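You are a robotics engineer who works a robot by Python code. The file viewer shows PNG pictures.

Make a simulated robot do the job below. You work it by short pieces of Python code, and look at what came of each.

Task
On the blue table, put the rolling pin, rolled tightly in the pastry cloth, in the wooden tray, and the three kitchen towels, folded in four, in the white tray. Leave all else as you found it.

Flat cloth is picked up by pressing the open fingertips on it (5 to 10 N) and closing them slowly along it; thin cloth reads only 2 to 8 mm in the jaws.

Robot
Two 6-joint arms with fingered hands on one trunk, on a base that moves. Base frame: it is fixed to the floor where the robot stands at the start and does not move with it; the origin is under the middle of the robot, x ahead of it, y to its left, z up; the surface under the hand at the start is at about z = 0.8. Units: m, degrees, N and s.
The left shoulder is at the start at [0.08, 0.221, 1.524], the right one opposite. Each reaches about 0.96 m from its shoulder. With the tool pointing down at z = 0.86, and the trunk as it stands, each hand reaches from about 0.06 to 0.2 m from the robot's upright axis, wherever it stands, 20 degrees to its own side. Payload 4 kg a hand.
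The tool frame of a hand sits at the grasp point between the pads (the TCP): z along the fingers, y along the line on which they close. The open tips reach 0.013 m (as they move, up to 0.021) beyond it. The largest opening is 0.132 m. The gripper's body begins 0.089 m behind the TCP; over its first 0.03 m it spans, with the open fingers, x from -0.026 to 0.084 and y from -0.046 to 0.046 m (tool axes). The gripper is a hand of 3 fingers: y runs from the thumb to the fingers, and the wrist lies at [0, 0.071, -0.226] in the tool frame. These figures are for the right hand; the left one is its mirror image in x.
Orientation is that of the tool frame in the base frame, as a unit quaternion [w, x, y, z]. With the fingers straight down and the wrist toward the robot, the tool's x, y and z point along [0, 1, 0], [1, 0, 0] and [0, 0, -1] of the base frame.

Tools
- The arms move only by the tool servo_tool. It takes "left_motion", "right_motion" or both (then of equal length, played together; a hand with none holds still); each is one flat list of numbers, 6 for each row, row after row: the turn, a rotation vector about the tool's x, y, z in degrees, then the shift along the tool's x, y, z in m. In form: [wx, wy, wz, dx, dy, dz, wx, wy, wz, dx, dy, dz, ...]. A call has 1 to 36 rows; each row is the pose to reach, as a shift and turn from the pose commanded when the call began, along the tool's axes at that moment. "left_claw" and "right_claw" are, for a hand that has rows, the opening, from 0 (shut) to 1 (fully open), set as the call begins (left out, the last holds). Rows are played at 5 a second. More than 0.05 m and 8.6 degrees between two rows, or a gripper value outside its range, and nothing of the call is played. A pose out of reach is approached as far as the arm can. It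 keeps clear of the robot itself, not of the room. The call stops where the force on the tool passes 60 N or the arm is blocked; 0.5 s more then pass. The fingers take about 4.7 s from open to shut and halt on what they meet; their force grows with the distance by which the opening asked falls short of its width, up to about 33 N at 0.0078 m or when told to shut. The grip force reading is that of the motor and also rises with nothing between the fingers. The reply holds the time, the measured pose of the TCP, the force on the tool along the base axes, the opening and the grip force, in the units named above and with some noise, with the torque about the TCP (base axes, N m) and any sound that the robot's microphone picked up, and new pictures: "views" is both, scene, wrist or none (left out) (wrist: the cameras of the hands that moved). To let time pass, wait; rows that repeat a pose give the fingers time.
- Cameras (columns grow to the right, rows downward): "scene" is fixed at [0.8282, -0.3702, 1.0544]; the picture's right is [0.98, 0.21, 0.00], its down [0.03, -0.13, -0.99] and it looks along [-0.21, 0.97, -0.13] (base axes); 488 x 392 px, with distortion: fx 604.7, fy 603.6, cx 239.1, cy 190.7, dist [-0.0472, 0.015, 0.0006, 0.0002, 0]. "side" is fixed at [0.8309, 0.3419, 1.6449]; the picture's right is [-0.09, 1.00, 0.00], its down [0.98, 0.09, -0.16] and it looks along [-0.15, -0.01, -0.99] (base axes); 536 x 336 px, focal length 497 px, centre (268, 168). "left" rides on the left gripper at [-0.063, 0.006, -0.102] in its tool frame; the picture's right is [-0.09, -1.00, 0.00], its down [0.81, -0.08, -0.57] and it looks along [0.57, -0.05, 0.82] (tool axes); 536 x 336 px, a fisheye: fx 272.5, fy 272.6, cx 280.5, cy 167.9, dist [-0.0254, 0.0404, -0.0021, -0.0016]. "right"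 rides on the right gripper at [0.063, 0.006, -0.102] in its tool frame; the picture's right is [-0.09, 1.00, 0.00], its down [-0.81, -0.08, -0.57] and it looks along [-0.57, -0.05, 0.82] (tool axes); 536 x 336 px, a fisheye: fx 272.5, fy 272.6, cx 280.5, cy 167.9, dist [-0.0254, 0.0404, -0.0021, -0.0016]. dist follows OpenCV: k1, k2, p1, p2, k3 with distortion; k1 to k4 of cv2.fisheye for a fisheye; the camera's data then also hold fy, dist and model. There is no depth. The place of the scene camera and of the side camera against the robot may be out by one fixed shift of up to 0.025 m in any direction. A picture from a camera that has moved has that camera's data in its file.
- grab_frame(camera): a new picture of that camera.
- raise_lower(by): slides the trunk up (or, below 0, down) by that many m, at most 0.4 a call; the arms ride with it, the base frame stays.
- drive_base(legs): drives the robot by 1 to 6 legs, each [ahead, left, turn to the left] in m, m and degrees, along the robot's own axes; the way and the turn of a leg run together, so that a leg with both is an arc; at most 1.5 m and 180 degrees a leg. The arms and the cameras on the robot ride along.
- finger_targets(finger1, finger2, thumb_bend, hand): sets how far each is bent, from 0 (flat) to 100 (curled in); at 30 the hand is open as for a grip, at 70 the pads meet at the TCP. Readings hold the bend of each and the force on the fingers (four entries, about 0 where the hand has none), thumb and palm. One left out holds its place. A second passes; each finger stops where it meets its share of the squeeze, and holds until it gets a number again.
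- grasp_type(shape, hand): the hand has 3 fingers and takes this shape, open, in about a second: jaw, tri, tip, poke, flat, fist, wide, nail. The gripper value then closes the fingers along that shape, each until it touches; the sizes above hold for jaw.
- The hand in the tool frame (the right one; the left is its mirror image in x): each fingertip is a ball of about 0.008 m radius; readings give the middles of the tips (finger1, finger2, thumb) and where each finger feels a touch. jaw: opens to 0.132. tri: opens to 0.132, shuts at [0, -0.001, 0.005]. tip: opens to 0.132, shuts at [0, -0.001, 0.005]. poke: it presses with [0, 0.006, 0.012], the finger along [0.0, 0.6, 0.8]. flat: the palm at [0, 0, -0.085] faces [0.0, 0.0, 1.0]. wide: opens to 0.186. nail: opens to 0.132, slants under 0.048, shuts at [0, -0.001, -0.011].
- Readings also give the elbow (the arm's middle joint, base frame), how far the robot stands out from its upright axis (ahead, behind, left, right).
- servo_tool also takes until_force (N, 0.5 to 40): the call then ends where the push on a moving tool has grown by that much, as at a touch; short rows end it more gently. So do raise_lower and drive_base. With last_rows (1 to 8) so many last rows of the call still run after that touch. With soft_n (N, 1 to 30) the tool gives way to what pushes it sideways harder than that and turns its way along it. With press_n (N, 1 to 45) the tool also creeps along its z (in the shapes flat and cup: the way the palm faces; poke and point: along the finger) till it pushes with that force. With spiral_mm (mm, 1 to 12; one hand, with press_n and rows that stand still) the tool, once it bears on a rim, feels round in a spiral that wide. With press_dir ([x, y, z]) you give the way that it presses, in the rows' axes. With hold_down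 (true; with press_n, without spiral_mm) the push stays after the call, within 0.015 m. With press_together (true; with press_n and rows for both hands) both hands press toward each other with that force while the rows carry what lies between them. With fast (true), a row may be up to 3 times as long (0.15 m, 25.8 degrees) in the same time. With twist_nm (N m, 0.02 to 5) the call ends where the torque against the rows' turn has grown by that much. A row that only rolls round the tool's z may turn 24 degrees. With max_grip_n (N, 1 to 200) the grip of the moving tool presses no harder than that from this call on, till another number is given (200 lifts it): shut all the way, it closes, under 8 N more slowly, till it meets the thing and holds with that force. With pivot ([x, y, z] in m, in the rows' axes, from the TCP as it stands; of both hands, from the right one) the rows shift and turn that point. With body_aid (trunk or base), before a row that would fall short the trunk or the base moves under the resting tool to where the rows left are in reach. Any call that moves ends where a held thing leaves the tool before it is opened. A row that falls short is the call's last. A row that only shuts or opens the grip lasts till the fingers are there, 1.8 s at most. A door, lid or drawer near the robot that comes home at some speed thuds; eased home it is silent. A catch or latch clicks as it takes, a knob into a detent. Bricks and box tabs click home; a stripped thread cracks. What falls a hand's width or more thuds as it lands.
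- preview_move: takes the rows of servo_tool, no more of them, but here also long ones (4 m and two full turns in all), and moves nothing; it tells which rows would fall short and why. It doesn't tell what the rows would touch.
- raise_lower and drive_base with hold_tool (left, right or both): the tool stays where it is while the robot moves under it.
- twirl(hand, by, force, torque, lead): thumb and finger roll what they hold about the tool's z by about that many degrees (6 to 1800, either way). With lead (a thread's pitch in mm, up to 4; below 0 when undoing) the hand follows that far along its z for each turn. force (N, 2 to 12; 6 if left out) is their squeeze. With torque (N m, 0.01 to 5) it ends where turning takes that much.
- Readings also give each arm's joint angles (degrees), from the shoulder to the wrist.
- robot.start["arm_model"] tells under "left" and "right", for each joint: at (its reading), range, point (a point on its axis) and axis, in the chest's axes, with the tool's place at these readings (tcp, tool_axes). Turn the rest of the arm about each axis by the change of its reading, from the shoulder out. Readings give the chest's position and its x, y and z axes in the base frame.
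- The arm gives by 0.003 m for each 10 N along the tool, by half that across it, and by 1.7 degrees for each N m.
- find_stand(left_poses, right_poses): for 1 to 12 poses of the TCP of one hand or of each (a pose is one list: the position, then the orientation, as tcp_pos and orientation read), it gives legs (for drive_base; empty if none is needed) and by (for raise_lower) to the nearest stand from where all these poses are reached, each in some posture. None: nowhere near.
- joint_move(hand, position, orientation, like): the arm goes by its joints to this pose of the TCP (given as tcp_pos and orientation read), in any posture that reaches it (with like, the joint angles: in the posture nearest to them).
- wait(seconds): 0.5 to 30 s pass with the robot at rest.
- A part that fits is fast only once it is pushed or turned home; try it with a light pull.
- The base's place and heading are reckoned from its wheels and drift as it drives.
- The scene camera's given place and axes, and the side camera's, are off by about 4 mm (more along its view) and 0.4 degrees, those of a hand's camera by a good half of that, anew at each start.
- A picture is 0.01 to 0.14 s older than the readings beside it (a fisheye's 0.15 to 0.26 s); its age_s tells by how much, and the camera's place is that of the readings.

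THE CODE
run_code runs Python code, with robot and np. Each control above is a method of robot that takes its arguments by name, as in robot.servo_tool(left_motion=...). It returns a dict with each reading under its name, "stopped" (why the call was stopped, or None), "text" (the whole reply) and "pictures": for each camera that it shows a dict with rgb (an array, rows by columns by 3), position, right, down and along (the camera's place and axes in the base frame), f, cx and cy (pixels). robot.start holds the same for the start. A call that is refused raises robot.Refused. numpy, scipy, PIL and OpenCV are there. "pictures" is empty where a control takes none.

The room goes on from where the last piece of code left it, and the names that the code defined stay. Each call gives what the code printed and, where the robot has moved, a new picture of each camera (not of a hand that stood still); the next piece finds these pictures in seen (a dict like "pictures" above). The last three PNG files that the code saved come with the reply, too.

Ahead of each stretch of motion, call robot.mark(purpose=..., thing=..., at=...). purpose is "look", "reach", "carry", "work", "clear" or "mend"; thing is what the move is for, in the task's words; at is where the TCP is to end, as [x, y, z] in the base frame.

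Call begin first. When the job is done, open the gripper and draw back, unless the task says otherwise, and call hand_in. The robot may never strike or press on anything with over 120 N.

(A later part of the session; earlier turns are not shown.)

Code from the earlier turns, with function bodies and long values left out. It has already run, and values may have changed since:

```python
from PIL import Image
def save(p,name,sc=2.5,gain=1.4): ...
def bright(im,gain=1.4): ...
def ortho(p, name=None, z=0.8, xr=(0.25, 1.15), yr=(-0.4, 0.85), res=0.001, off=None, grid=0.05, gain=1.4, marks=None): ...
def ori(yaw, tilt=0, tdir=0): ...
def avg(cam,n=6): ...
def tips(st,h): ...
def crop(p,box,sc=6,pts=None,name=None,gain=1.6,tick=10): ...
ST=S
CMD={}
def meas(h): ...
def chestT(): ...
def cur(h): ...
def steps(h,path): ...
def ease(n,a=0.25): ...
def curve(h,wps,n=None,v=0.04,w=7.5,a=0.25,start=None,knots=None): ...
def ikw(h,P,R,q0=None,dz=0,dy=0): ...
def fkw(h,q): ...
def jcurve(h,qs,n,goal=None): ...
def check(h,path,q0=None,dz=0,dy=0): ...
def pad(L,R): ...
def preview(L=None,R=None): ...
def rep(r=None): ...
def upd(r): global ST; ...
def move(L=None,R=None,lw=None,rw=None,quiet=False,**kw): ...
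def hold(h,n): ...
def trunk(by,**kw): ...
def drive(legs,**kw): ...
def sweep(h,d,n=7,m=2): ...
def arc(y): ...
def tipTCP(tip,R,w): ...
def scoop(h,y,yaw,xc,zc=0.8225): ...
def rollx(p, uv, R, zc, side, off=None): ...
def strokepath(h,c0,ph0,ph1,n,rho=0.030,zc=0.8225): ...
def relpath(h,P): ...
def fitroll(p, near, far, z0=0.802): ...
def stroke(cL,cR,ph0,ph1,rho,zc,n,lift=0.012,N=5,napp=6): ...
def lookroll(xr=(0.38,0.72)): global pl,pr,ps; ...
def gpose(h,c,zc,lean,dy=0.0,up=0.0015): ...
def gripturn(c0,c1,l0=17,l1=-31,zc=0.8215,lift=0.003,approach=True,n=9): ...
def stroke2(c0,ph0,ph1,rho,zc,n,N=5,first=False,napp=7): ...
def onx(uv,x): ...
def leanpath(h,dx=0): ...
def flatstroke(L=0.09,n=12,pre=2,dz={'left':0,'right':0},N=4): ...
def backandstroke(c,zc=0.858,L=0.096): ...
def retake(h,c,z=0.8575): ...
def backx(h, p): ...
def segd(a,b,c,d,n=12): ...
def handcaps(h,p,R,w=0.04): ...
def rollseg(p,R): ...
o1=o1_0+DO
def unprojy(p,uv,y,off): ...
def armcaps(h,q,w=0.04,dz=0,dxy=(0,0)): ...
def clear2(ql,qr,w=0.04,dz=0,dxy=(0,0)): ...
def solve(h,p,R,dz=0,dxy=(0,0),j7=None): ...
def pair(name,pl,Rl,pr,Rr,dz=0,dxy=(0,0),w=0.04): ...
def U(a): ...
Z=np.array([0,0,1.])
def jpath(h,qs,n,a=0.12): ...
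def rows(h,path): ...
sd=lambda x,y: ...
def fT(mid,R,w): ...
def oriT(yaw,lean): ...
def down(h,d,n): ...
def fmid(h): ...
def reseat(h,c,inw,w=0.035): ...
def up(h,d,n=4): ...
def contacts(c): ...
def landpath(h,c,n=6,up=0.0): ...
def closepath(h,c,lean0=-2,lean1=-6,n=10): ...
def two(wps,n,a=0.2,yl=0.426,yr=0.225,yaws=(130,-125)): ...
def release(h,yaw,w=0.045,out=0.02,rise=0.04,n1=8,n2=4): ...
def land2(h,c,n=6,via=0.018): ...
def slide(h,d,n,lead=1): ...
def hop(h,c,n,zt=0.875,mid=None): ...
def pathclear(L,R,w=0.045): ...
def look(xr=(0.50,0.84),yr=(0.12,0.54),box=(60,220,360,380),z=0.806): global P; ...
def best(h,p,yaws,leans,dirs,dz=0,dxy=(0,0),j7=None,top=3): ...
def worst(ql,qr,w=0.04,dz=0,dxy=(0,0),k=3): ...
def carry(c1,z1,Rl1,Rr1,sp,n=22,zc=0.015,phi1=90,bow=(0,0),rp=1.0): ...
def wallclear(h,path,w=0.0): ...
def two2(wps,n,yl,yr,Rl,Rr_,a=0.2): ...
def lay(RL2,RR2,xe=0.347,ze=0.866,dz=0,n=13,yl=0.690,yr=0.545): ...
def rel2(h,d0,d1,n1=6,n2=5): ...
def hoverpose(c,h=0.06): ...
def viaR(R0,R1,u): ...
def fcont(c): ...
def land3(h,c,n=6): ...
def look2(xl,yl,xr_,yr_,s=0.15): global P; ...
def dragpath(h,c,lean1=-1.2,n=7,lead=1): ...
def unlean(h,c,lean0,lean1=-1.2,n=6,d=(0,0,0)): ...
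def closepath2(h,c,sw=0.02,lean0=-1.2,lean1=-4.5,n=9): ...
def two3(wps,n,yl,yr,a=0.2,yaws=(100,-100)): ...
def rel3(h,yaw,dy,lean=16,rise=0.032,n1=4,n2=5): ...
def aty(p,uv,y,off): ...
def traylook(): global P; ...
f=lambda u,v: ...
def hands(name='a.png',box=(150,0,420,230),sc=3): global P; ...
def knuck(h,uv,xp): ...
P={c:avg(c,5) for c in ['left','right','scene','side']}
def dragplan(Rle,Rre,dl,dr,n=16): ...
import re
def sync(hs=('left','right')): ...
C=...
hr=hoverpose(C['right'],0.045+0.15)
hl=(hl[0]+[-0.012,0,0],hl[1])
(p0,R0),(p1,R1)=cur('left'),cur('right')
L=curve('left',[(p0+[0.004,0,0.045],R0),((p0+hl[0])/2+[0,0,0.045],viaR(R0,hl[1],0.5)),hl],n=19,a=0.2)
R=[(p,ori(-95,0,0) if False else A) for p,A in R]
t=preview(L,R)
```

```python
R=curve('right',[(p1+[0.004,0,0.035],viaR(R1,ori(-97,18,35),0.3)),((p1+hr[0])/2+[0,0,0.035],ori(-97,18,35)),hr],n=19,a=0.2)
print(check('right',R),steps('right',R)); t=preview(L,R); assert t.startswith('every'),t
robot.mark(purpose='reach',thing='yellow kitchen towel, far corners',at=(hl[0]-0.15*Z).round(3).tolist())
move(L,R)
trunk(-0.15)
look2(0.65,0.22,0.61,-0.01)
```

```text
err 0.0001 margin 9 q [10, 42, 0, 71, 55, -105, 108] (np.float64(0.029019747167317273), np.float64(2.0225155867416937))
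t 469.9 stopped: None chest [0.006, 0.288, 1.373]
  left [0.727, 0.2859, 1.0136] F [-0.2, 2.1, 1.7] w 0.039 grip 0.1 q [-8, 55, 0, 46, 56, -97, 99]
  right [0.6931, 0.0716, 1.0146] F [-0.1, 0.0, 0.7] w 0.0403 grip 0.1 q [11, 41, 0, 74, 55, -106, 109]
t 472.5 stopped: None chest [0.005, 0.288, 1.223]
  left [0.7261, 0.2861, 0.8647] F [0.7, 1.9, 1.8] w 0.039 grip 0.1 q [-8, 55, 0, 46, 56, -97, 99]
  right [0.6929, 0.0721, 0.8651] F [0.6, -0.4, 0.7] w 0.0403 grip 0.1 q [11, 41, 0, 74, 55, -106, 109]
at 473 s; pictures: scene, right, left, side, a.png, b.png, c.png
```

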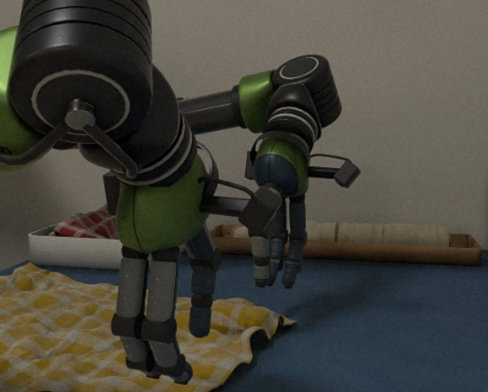

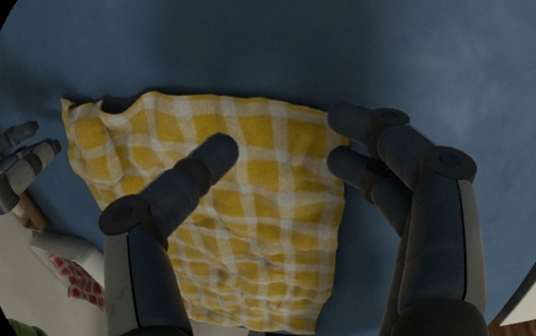

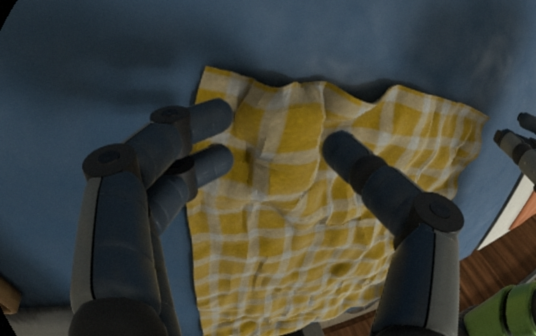

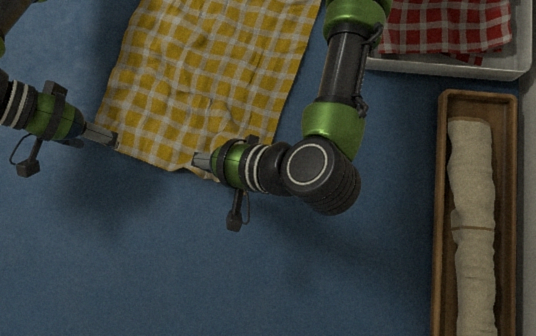

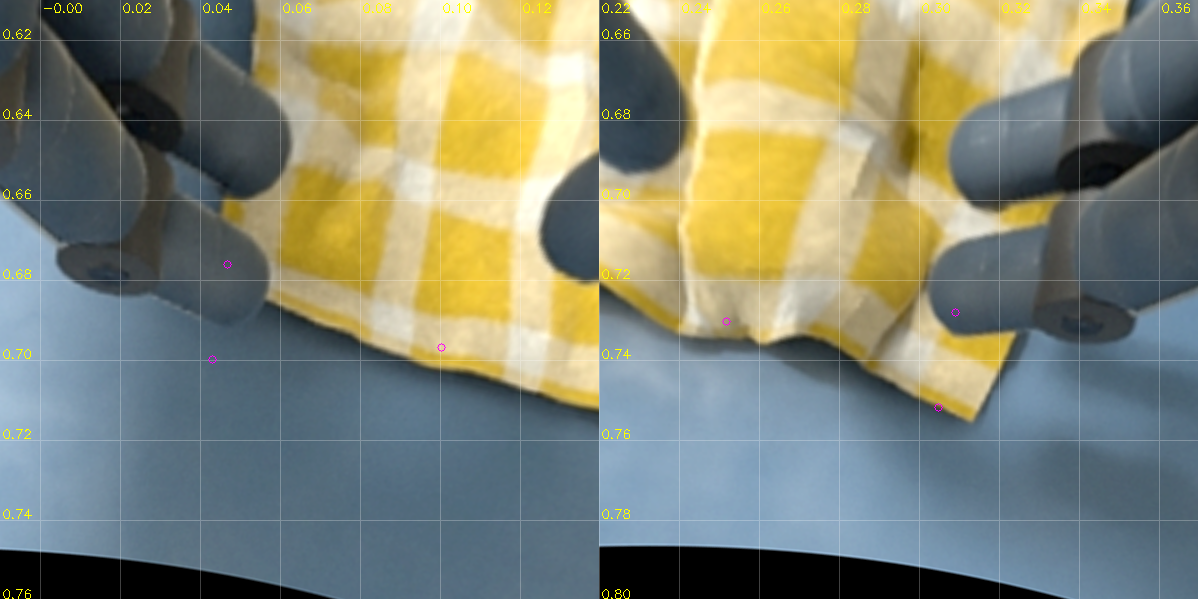

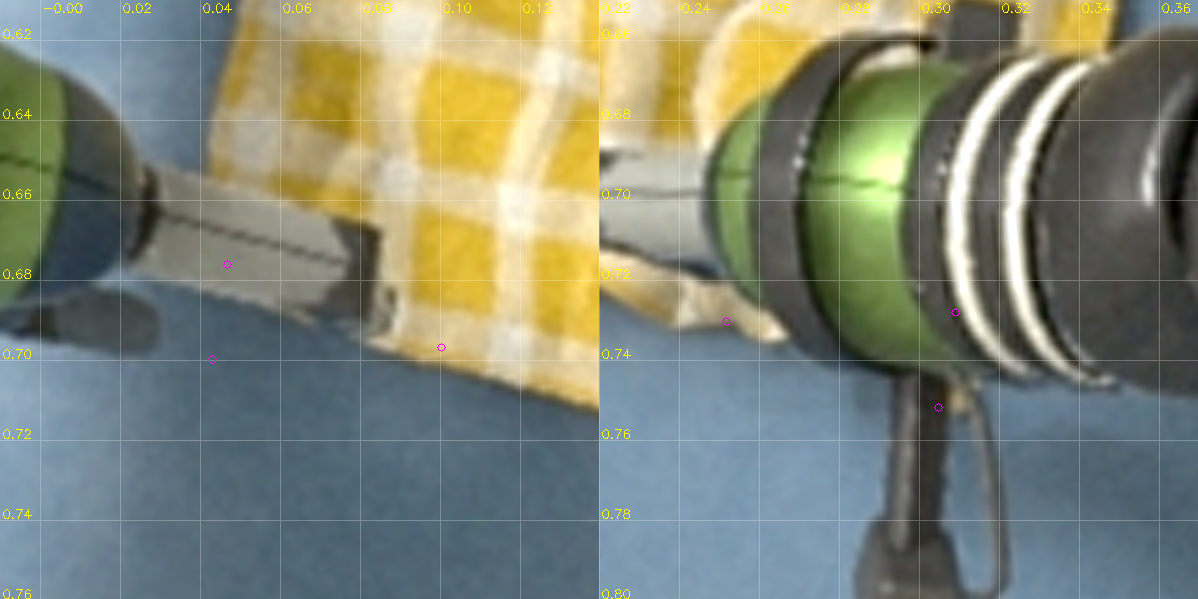

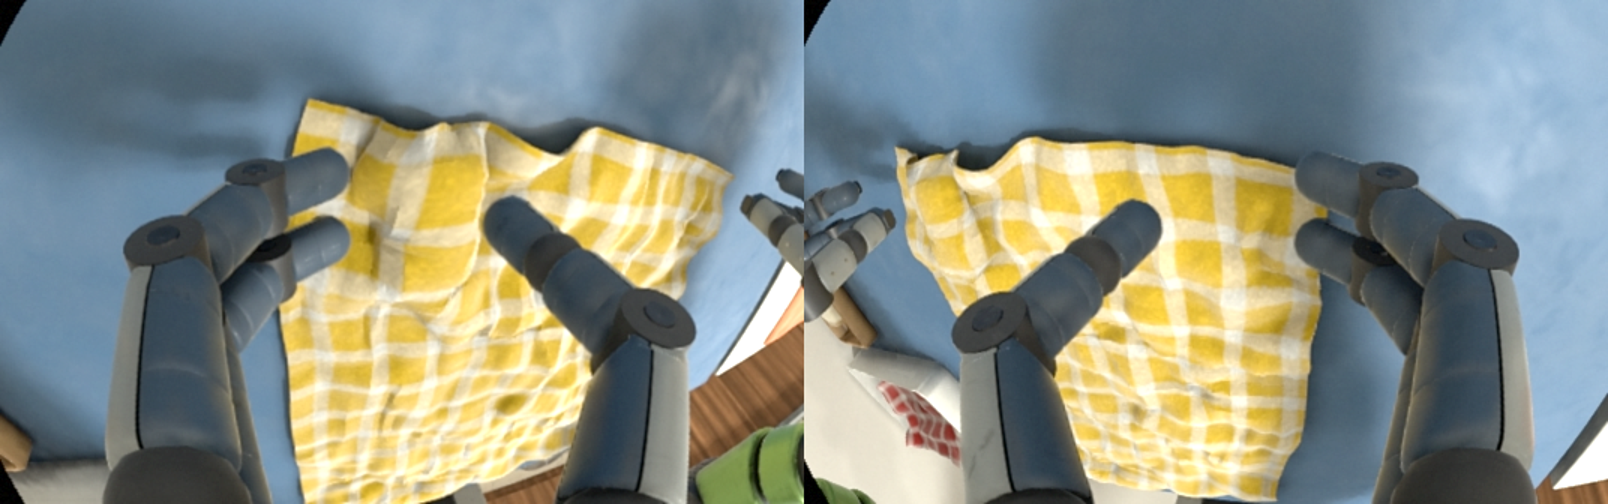

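```python
CMD.clear()
C={'left':dict(mid=np.array([0.732,0.3135,0.8118]),yaw=78,w=0.04,lean=13),'right':dict(mid=np.array([0.660,0.0545,0.8118]),yaw=-104,w=0.04,lean=13)}
L=land2('left',C['left'],6,0.016); R=land2('right',C['right'],6,0.016)
print(check('left',L),check('right',R),steps('left',L),steps('right',R)); t=preview(L,R); assert t.startswith('every'),t
robot.mark(purpose='reach',thing='yellow kitchen towel, far corners',at=L[-1][0].round(3).tolist())
move(L,R)
print(np.round(tips(ST,'left'),4),np.round(tips(ST,'right'),4)); print(cur('left')[1].T@-Z,cur('right')[1].T@-Z)
hands(box=(140,20,420,260))
```

```text
err 0.0001 margin 18 q [-9, 57, 0, 34, 53, -94, 89] err 0.0001 margin 9 q [10, 33, 0, 80, 54, -101, 110] (np.float64(0.008694631502088114), np.float64(1.0764807797926739)) (np.float64(0.012874644832509002), np.float64(1.581716633420937))
t 474.4 stopped: None chest [0.005, 0.288, 1.223]
  left [0.7272, 0.2871, 0.8225] F [0.2, 1.7, 2.3] w 0.039 grip 0.1 q [-9, 56, 0, 38, 53, -94, 91]
  right [0.6658, 0.0797, 0.8226] F [0.8, -0.4, 1.4] w 0.0403 grip 0.1 q [11, 33, 0, 81, 55, -102, 111]
[[0.7441 0.3107 0.8101]
 [0.7207 0.3152 0.8113]
 [0.7207 0.2579 0.8255]] [[0.6711 0.0513 0.8107]
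 [0.6484 0.0568 0.8111]
 [0.6726 0.1076 0.8249]]
[-7.28583860e-17  2.24951054e-01  9.74370065e-01] [1.38777878e-17 2.24951054e-01 9.74370065e-01]
at 474 s; pictures: scene, right, left, side, a.png
```

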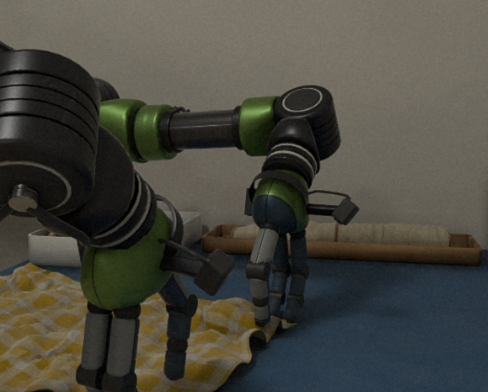

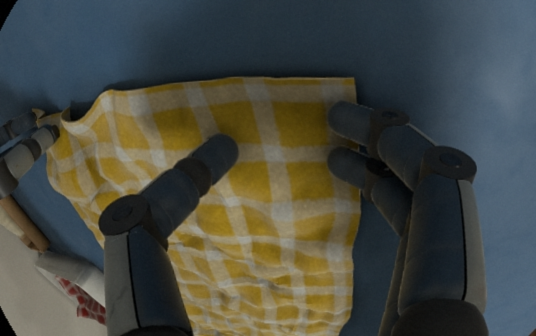

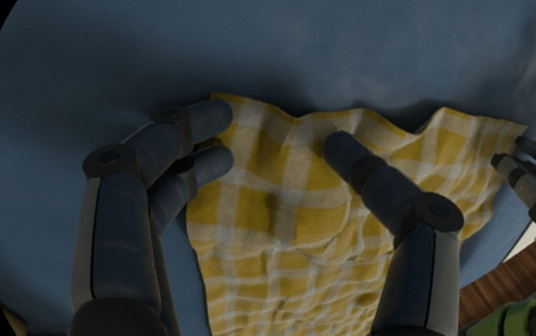

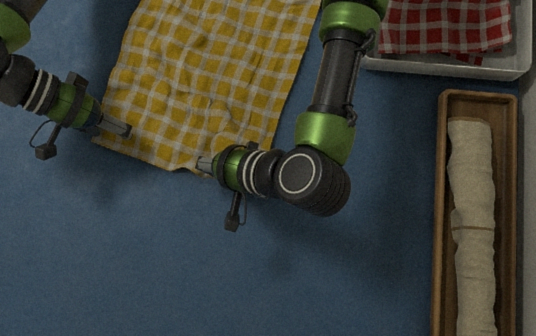

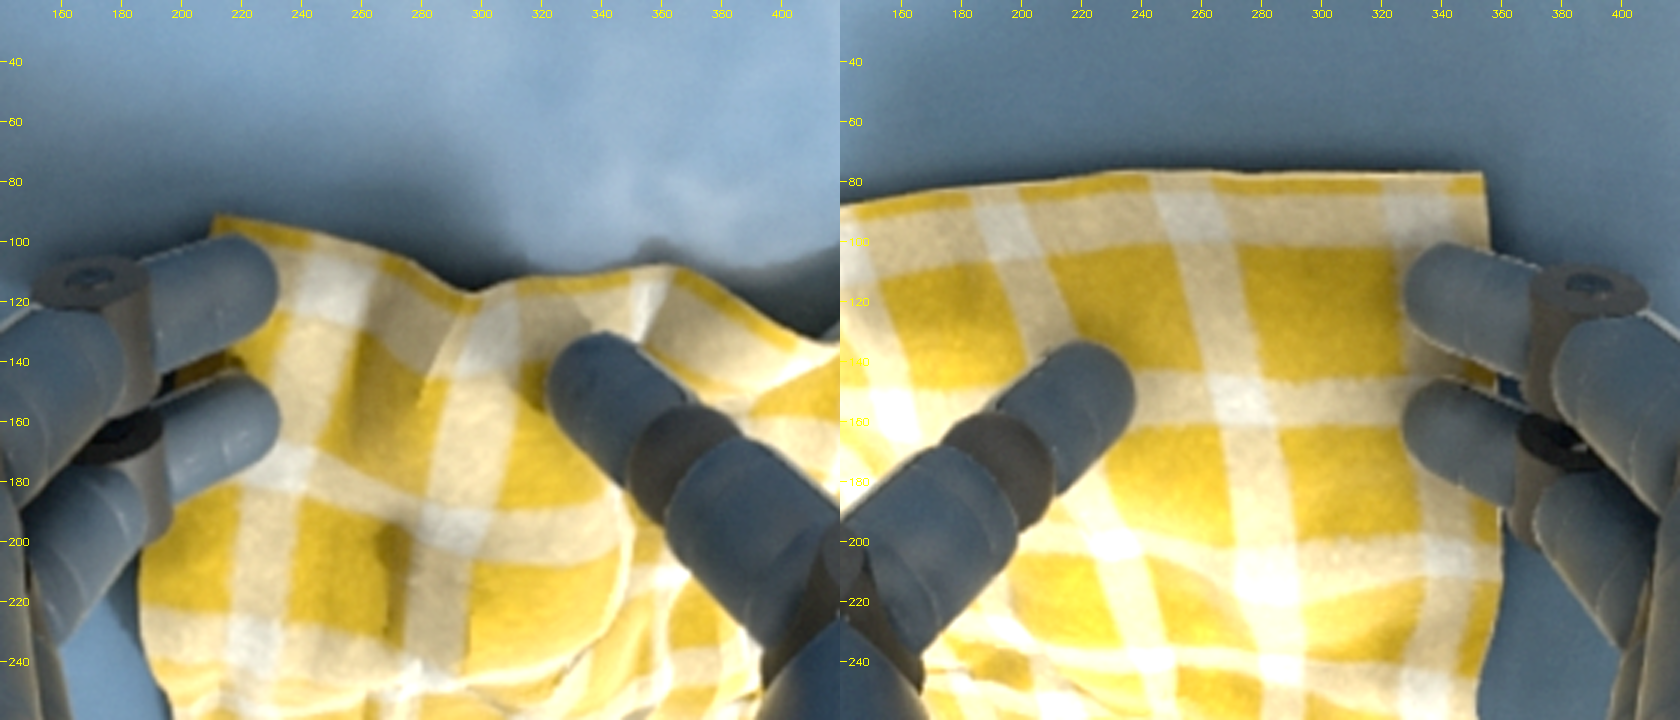

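```python
def drag2(h,c,d,yaw1,n=8,lead=2):
    p,R=cur(h); off=np.array([0,0.028,0.005]); m0=p+R@off; out=[]
    for u in np.r_[np.zeros(lead),ease(n-lead,0.25)]:
        A=oriT(c['yaw']+(yaw1-c['yaw'])*u,c['lean']); out.append((m0+np.array(d)*u-A@off,A))
    c['yaw']=yaw1; return out
L=drag2('left',C['left'],[-0.017,0.024,0],84); R=drag2('right',C['right'],[0.025,-0.008,0],-96)
print(check('left',L),check('right',R))
robot.mark(purpose='work',thing='yellow kitchen towel, straighten the far edge',at=L[-1][0].round(3).tolist())
move(L,R,press_n=6,press_dir=[0,0.225,0.974])
print(np.round(tips(ST,'left'),4),np.round(tips(ST,'right'),4))
hands(box=(100,20,460,260),sc=2)
ortho(P['side'],'b.png',z=0.81,xr=(0.42,0.8),yr=(0.0,0.42),res=0.0005,off=o1,grid=0.05,gain=1.8)
```

```text
err 0.0001 margin 20 q [-7, 49, 0, 51, 53, -95, 99] err 0.0001 margin 11 q [11, 40, 0, 68, 55, -104, 102]
t 476.7 stopped: None chest [0.004, 0.288, 1.224]
  left [0.7123, 0.3111, 0.8206] F [1.2, 0.6, 7.6] w 0.0388 grip 0.0 q [-7, 48, 0, 53, 53, -96, 99]
  right [0.6869, 0.0723, 0.8209] F [-1.1, 0.5, 6.2] w 0.0399 grip 0.1 q [11, 39, 0, 69, 55, -105, 102]
[[0.7274 0.3345 0.8097]
 [0.704  0.3375 0.8093]
 [0.7087 0.2814 0.8235]] [[0.6963 0.0453 0.8099]
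 [0.6723 0.0486 0.8103]
 [0.6899 0.1009 0.8231]]
at 477 s; pictures: scene, right, left, side, a.png, b.png
```

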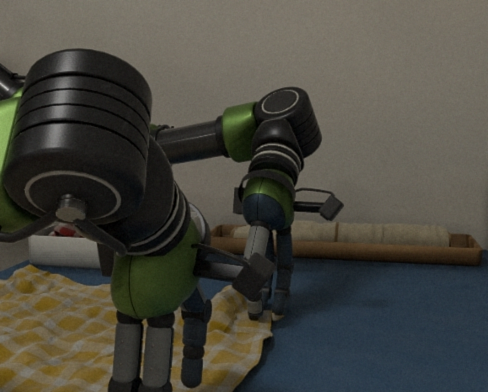

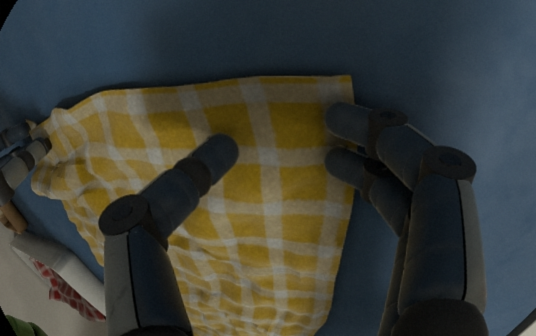

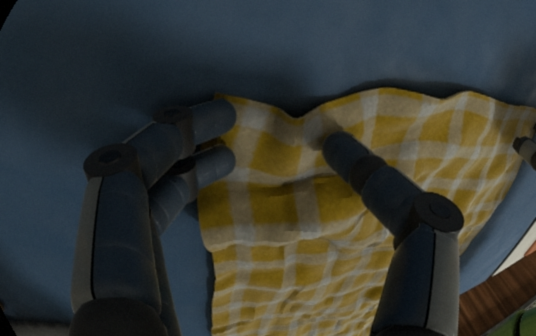

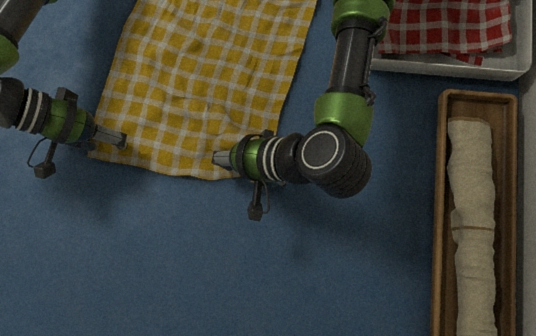

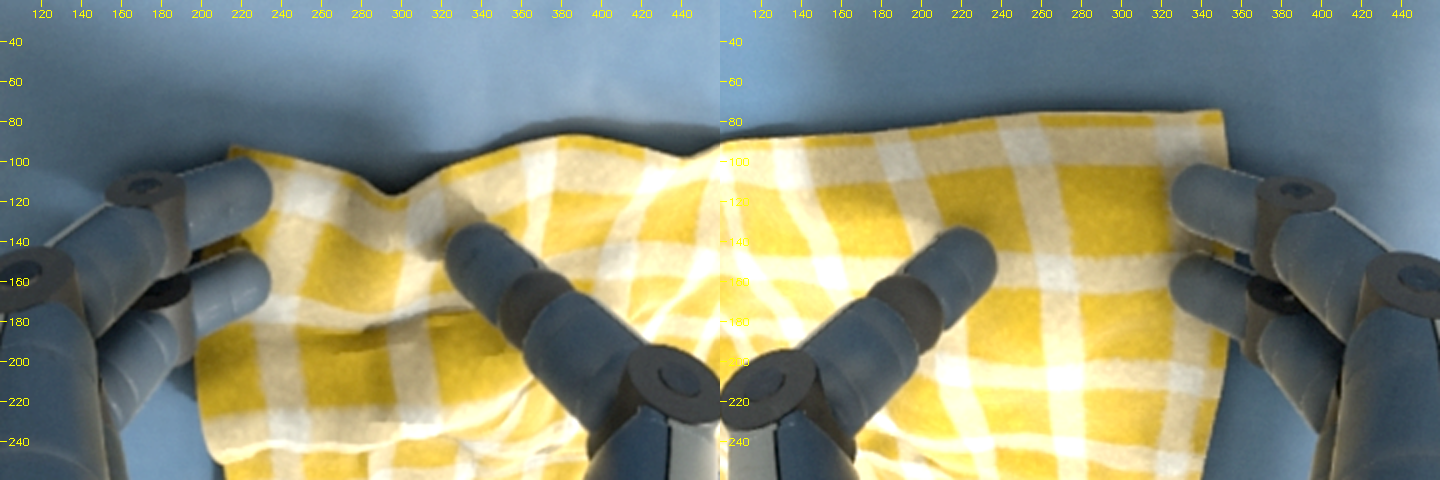

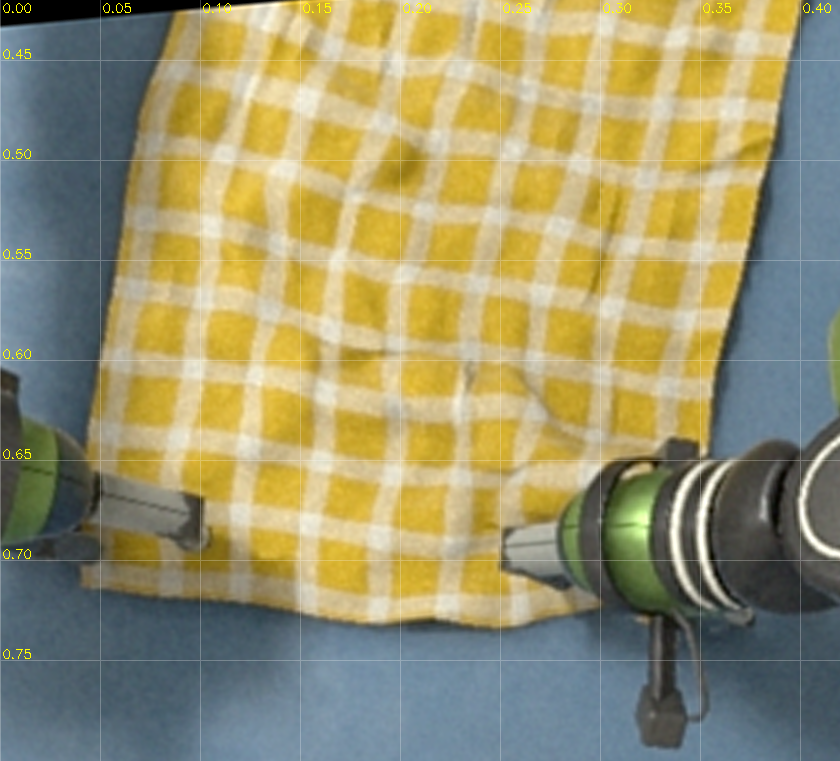

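```python
CMD.clear()
robot.mark(purpose='work',thing='yellow kitchen towel, pinch both far corners',at=[0.712,0.29,0.816])
L=unlean('left',C['left'],13); R=unlean('right',C['right'],13)
t=preview(L,R); assert t.startswith('every'),t
move(L,R,press_n=8)
print(np.round(tips(ST,'left'),4),np.round(tips(ST,'right'),4))
hands(box=(140,20,420,260))
```

```text
t 478.5 stopped: None chest [0.004, 0.288, 1.223]
  left [0.7122, 0.3095, 0.8157] F [-0.3, 1.3, 6.2] w 0.0405 grip 0.1 q [-12, 49, 0, 54, 39, -96, 102]
  right [0.688, 0.0744, 0.8156] F [0.9, 0.3, 4.5] w 0.0412 grip 0.0 q [6, 40, 0, 71, 41, -106, 104]
[[0.727  0.3382 0.8095]
 [0.7031 0.3418 0.8087]
 [0.7089 0.2799 0.8115]] [[0.6961 0.0442 0.8103]
 [0.6729 0.0442 0.8094]
 [0.6908 0.1027 0.8108]]
at 479 s; pictures: scene, right, left, side, a.png
```

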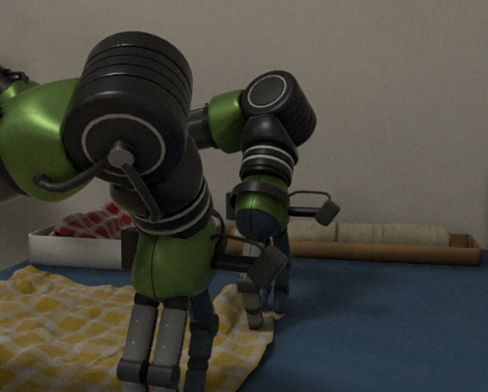

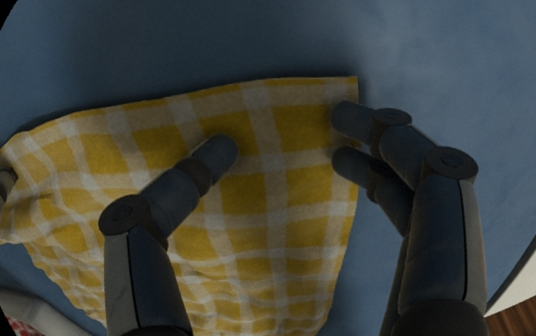

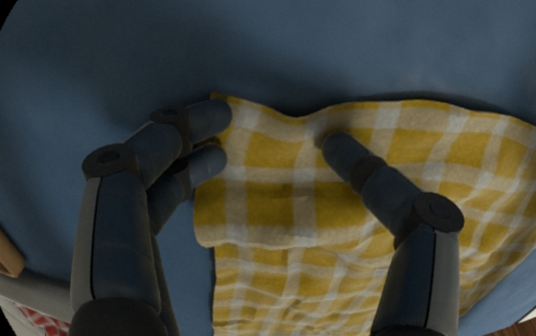

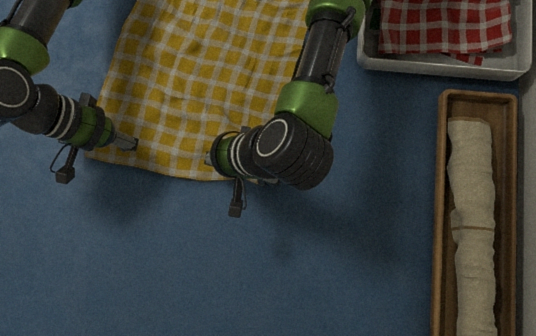

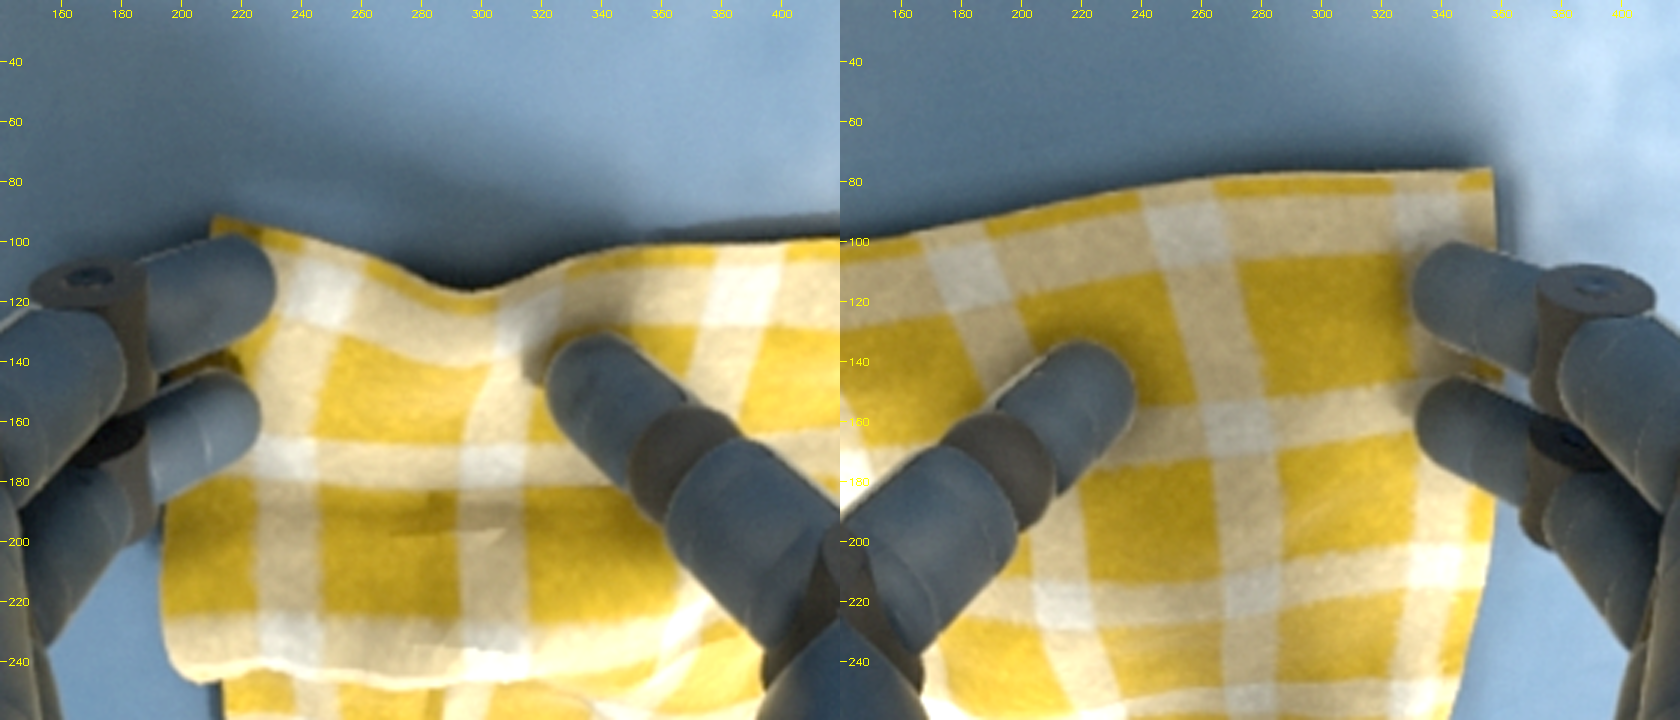

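```python
CMD.clear()
pl,_=meas('left'); pr,_=meas('right')
move([(pl-0.0005*Z,oriT(84,-2.6))]*3,[(pr-0.001*Z,oriT(-96,-1.9))]*3,press_n=9)
print(np.round(tips(ST,'left'),4),np.round(tips(ST,'right'),4))
r=move(closepath2('left',C['left'],lean0=-2.6,lean1=-5.2),closepath2('right',C['right'],lean0=-1.9,lean1=-4.8),lw=0,rw=0,press_n=9)
print(r['left_fingertips'],r['right_fingertips'])
hands(box=(140,20,420,260))
```

```text
t 479.4 stopped: None chest [0.003, 0.288, 1.224]
  left [0.7121, 0.3092, 0.8159] F [-0.5, 0.8, 9.2] w 0.0407 grip 0.0 q [-12, 49, 0, 53, 38, -96, 103]
  right [0.6881, 0.075, 0.8152] F [0.8, -0.2, 8.2] w 0.0407 grip 0.1 q [6, 39, 0, 72, 40, -106, 104]
[[0.7262 0.3356 0.8122]
 [0.7035 0.3386 0.8109]
 [0.7088 0.2798 0.8109]] [[0.6971 0.0462 0.8111]
 [0.673  0.0482 0.8101]
 [0.691  0.1032 0.8101]]
t 481.9 stopped: None chest [0.004, 0.288, 1.223]
  left [0.7105, 0.2899, 0.8152] F [0.2, 0.2, 6.9] w 0.0 grip 33.2 q [-15, 50, 0, 52, 34, -95, 104]
  right [0.6897, 0.0948, 0.8138] F [0.7, -0.3, 7.1] w 0.0051 grip 33.1 q [2, 40, 0, 71, 36, -105, 105]
[[-0.0121, 0.0026, 0.0044], [0.0113, 0.0021, 0.0052], [-0.0003, -0.0066, 0.0032]] [[0.012, 0.0033, 0.0023], [-0.0116, 0.001, 0.0047], [0.0, -0.0098, 0.0007]]
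at 482 s; pictures: scene, right, left, side, a.png
```

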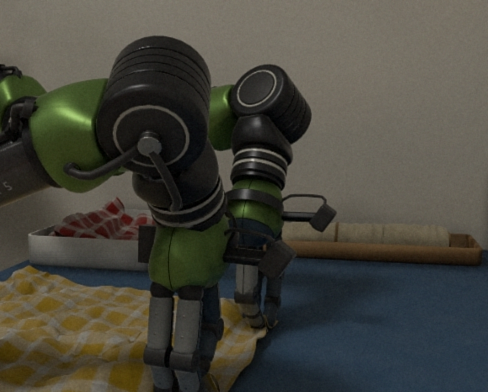

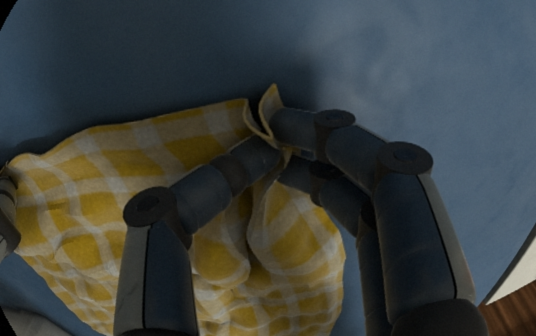

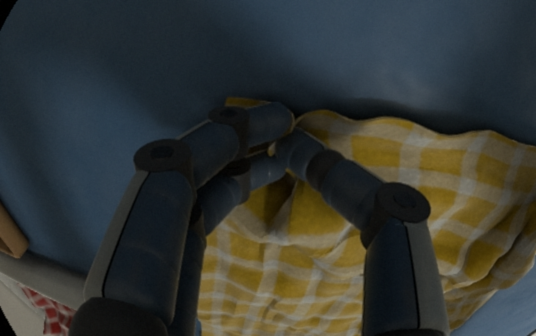

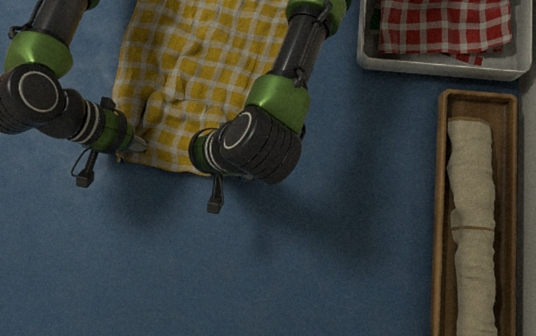

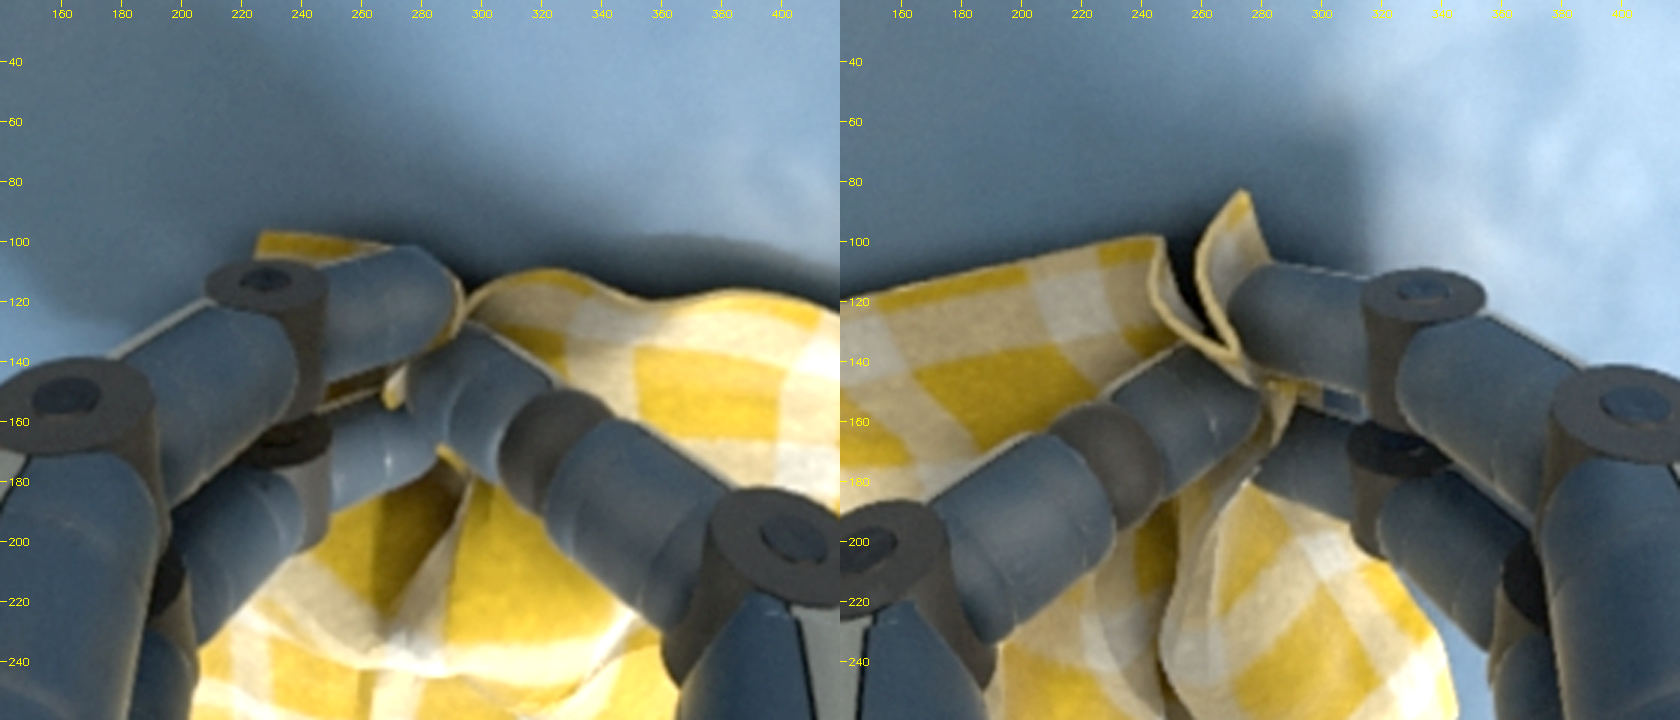

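```python
robot.mark(purpose='work',thing='yellow kitchen towel, lift it by the far corners to hang',at=[0.70,0.40,1.25])
trunk(0.08)
print(ST['left_fingertips'],ST['right_fingertips'])
hands(box=(140,20,420,260))
crop(P['scene'],(0,160,360,392),3,name='b.png',gain=2,tick=20)
```

```text
t 483.6 stopped: None chest [0.006, 0.288, 1.304]
  left [0.7101, 0.2897, 0.8912] F [-0.7, 0.0, 1.6] w 0.0 grip 32.6 q [-15, 50, 0, 52, 34, -95, 104]
  right [0.6901, 0.094, 0.8906] F [0.8, 0.2, 1.0] w 0.0047 grip 33.2 q [2, 39, 0, 72, 36, -105, 105]
[[-0.0121, 0.0026, 0.0044], [0.012, 0.0023, 0.0056], [-0.0003, -0.0066, 0.0032]] [[0.0117, 0.0021, 0.0026], [-0.0116, 0.001, 0.0047], [-0.0007, -0.0093, 0.0008]]
at 484 s; pictures: scene, right, left, side, a.png, b.png
```

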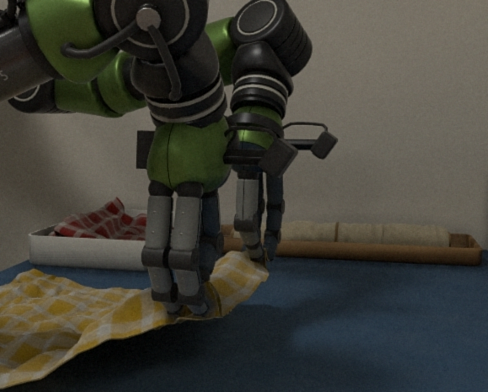

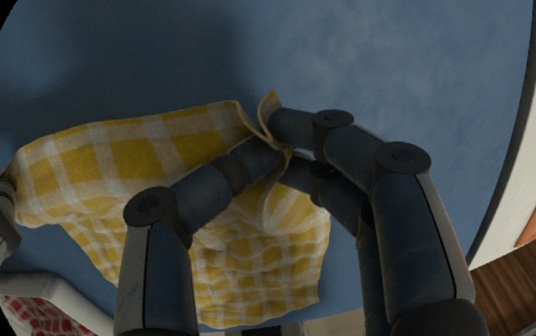

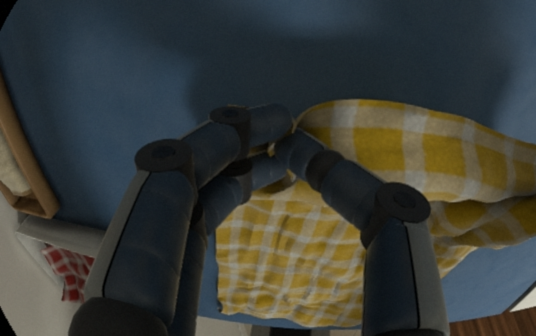

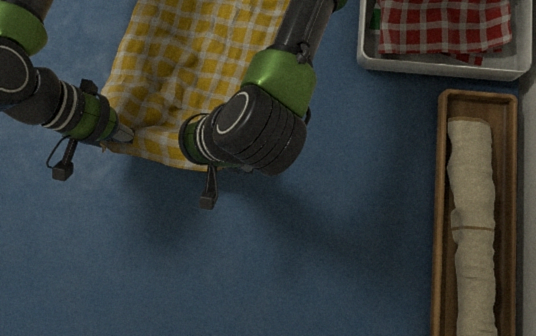

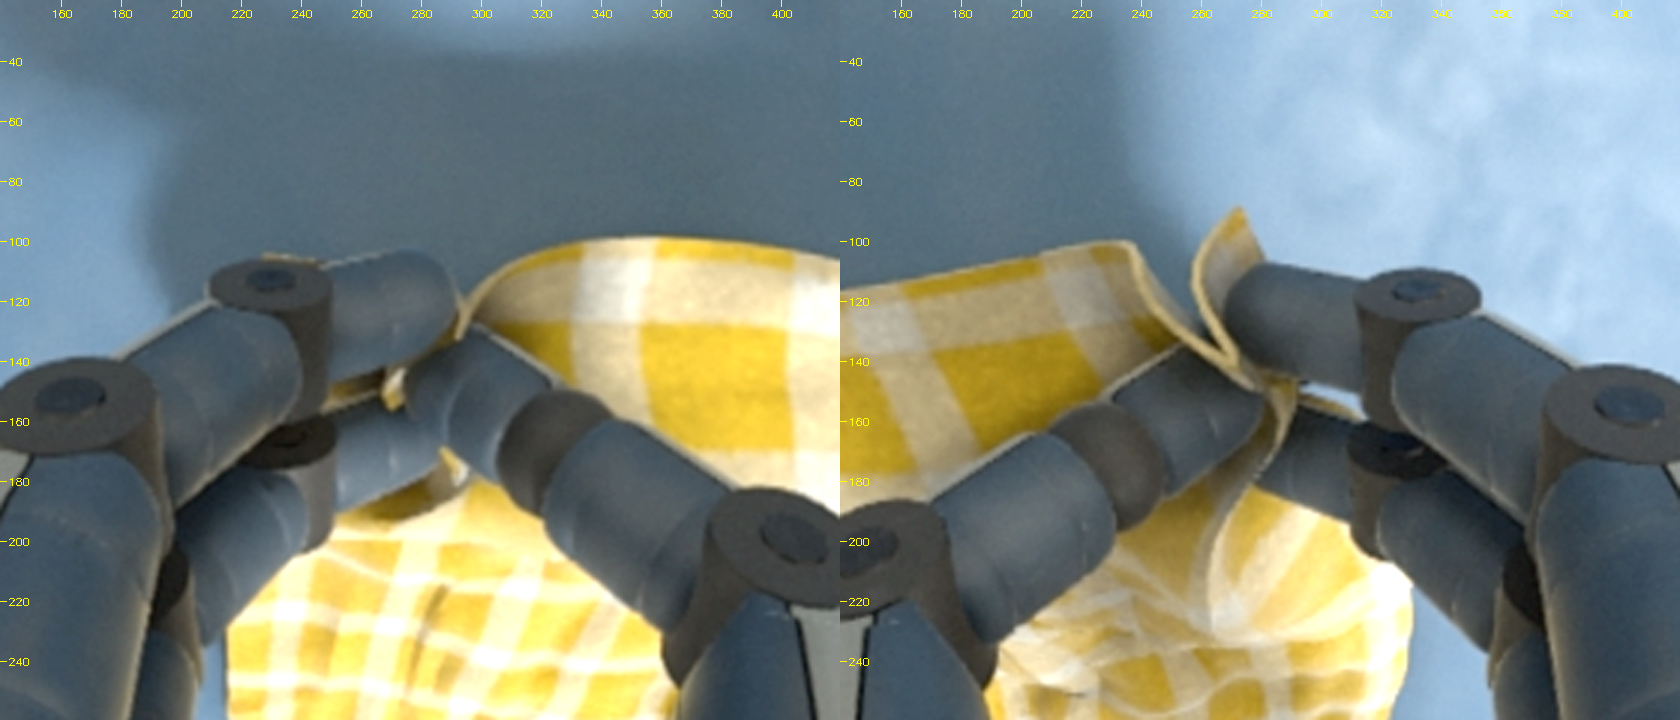

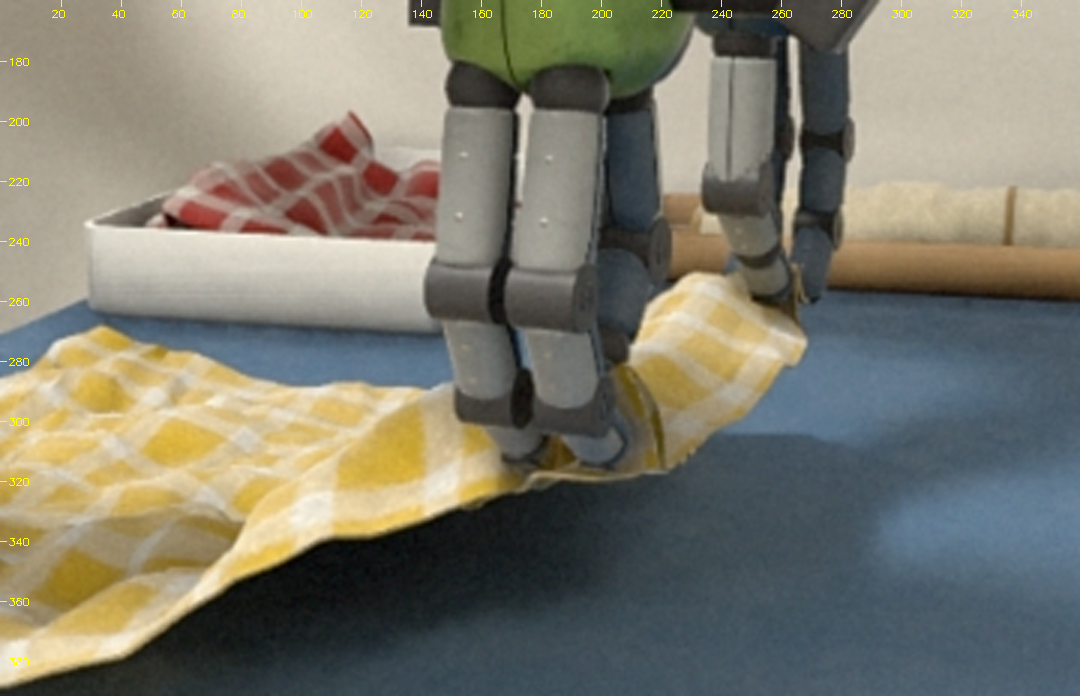

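```python
trunk(0.14)
L=curve('left',[((0.705,0.335,1.13),ori(92,19,0)),((0.70,0.400,1.25),ori(100,38,0))],n=12,a=0.2)
R=curve('right',[((0.695,0.137,1.13),ori(-98,19,0)),((0.70,0.199,1.25),ori(-100,38,0))],n=12,a=0.2)
print(check('left',L),check('right',R),steps('left',L),[round(np.linalg.norm(a[0]-b[0]),3) for a,b in zip(L,R)]); t=preview(L,R); assert t.startswith('every'),t
move(L,R)
P={c:avg(c,4) for c in ['left','right','scene','side']}
save(P['scene'],'a.png',2,1.8); crop(P['side'],(100,0,400,240),4,name='b.png',gain=1.8,tick=20)
Image.fromarray(np.hstack([bright(P['left']['rgb'],2),bright(P['right']['rgb'],2)])).resize((1608,504)).save('c.png')
```

```text
t 486.2 stopped: None chest [0.006, 0.288, 1.443]
  left [0.7109, 0.2894, 1.0308] F [-0.6, 0.2, 1.1] w 0.0 grip 33.0 q [-15, 50, 0, 52, 34, -95, 104]
  right [0.6905, 0.0942, 1.0305] F [1.3, 0.3, 0.5] w 0.0047 grip 33.0 q [2, 40, 0, 72, 36, -105, 105]
err 0.0001 margin 18 q [-5, 35, 0, 110, 36, -96, 111] err 0.0001 margin 11 q [-8, 36, 0, 110, 34, -95, 112] (np.float64(0.02460941042395919), np.float64(4.572194190378393)) [np.float64(0.196), np.float64(0.196), np.float64(0.197), np.float64(0.197), np.float64(0.197), np.float64(0.198), np.float64(0.198), np.float64(0.199), np.float64(0.2), np.float64(0.2), np.float64(0.201), np.float64(0.201)]
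t 490.3 stopped: None chest [0.005, 0.289, 1.443]
  left [0.698, 0.4006, 1.251] F [1.4, -1.0, 0.3] w 0.0 grip 32.9 q [-5, 35, 0, 112, 36, -96, 112]
  right [0.6991, 0.1984, 1.2502] F [-0.6, 1.9, 1.2] w 0.0047 grip 33.4 q [-7, 36, 0, 111, 34, -95, 112]
at 493 s; pictures: scene, right, left, side, a.png, b.png, c.png
```

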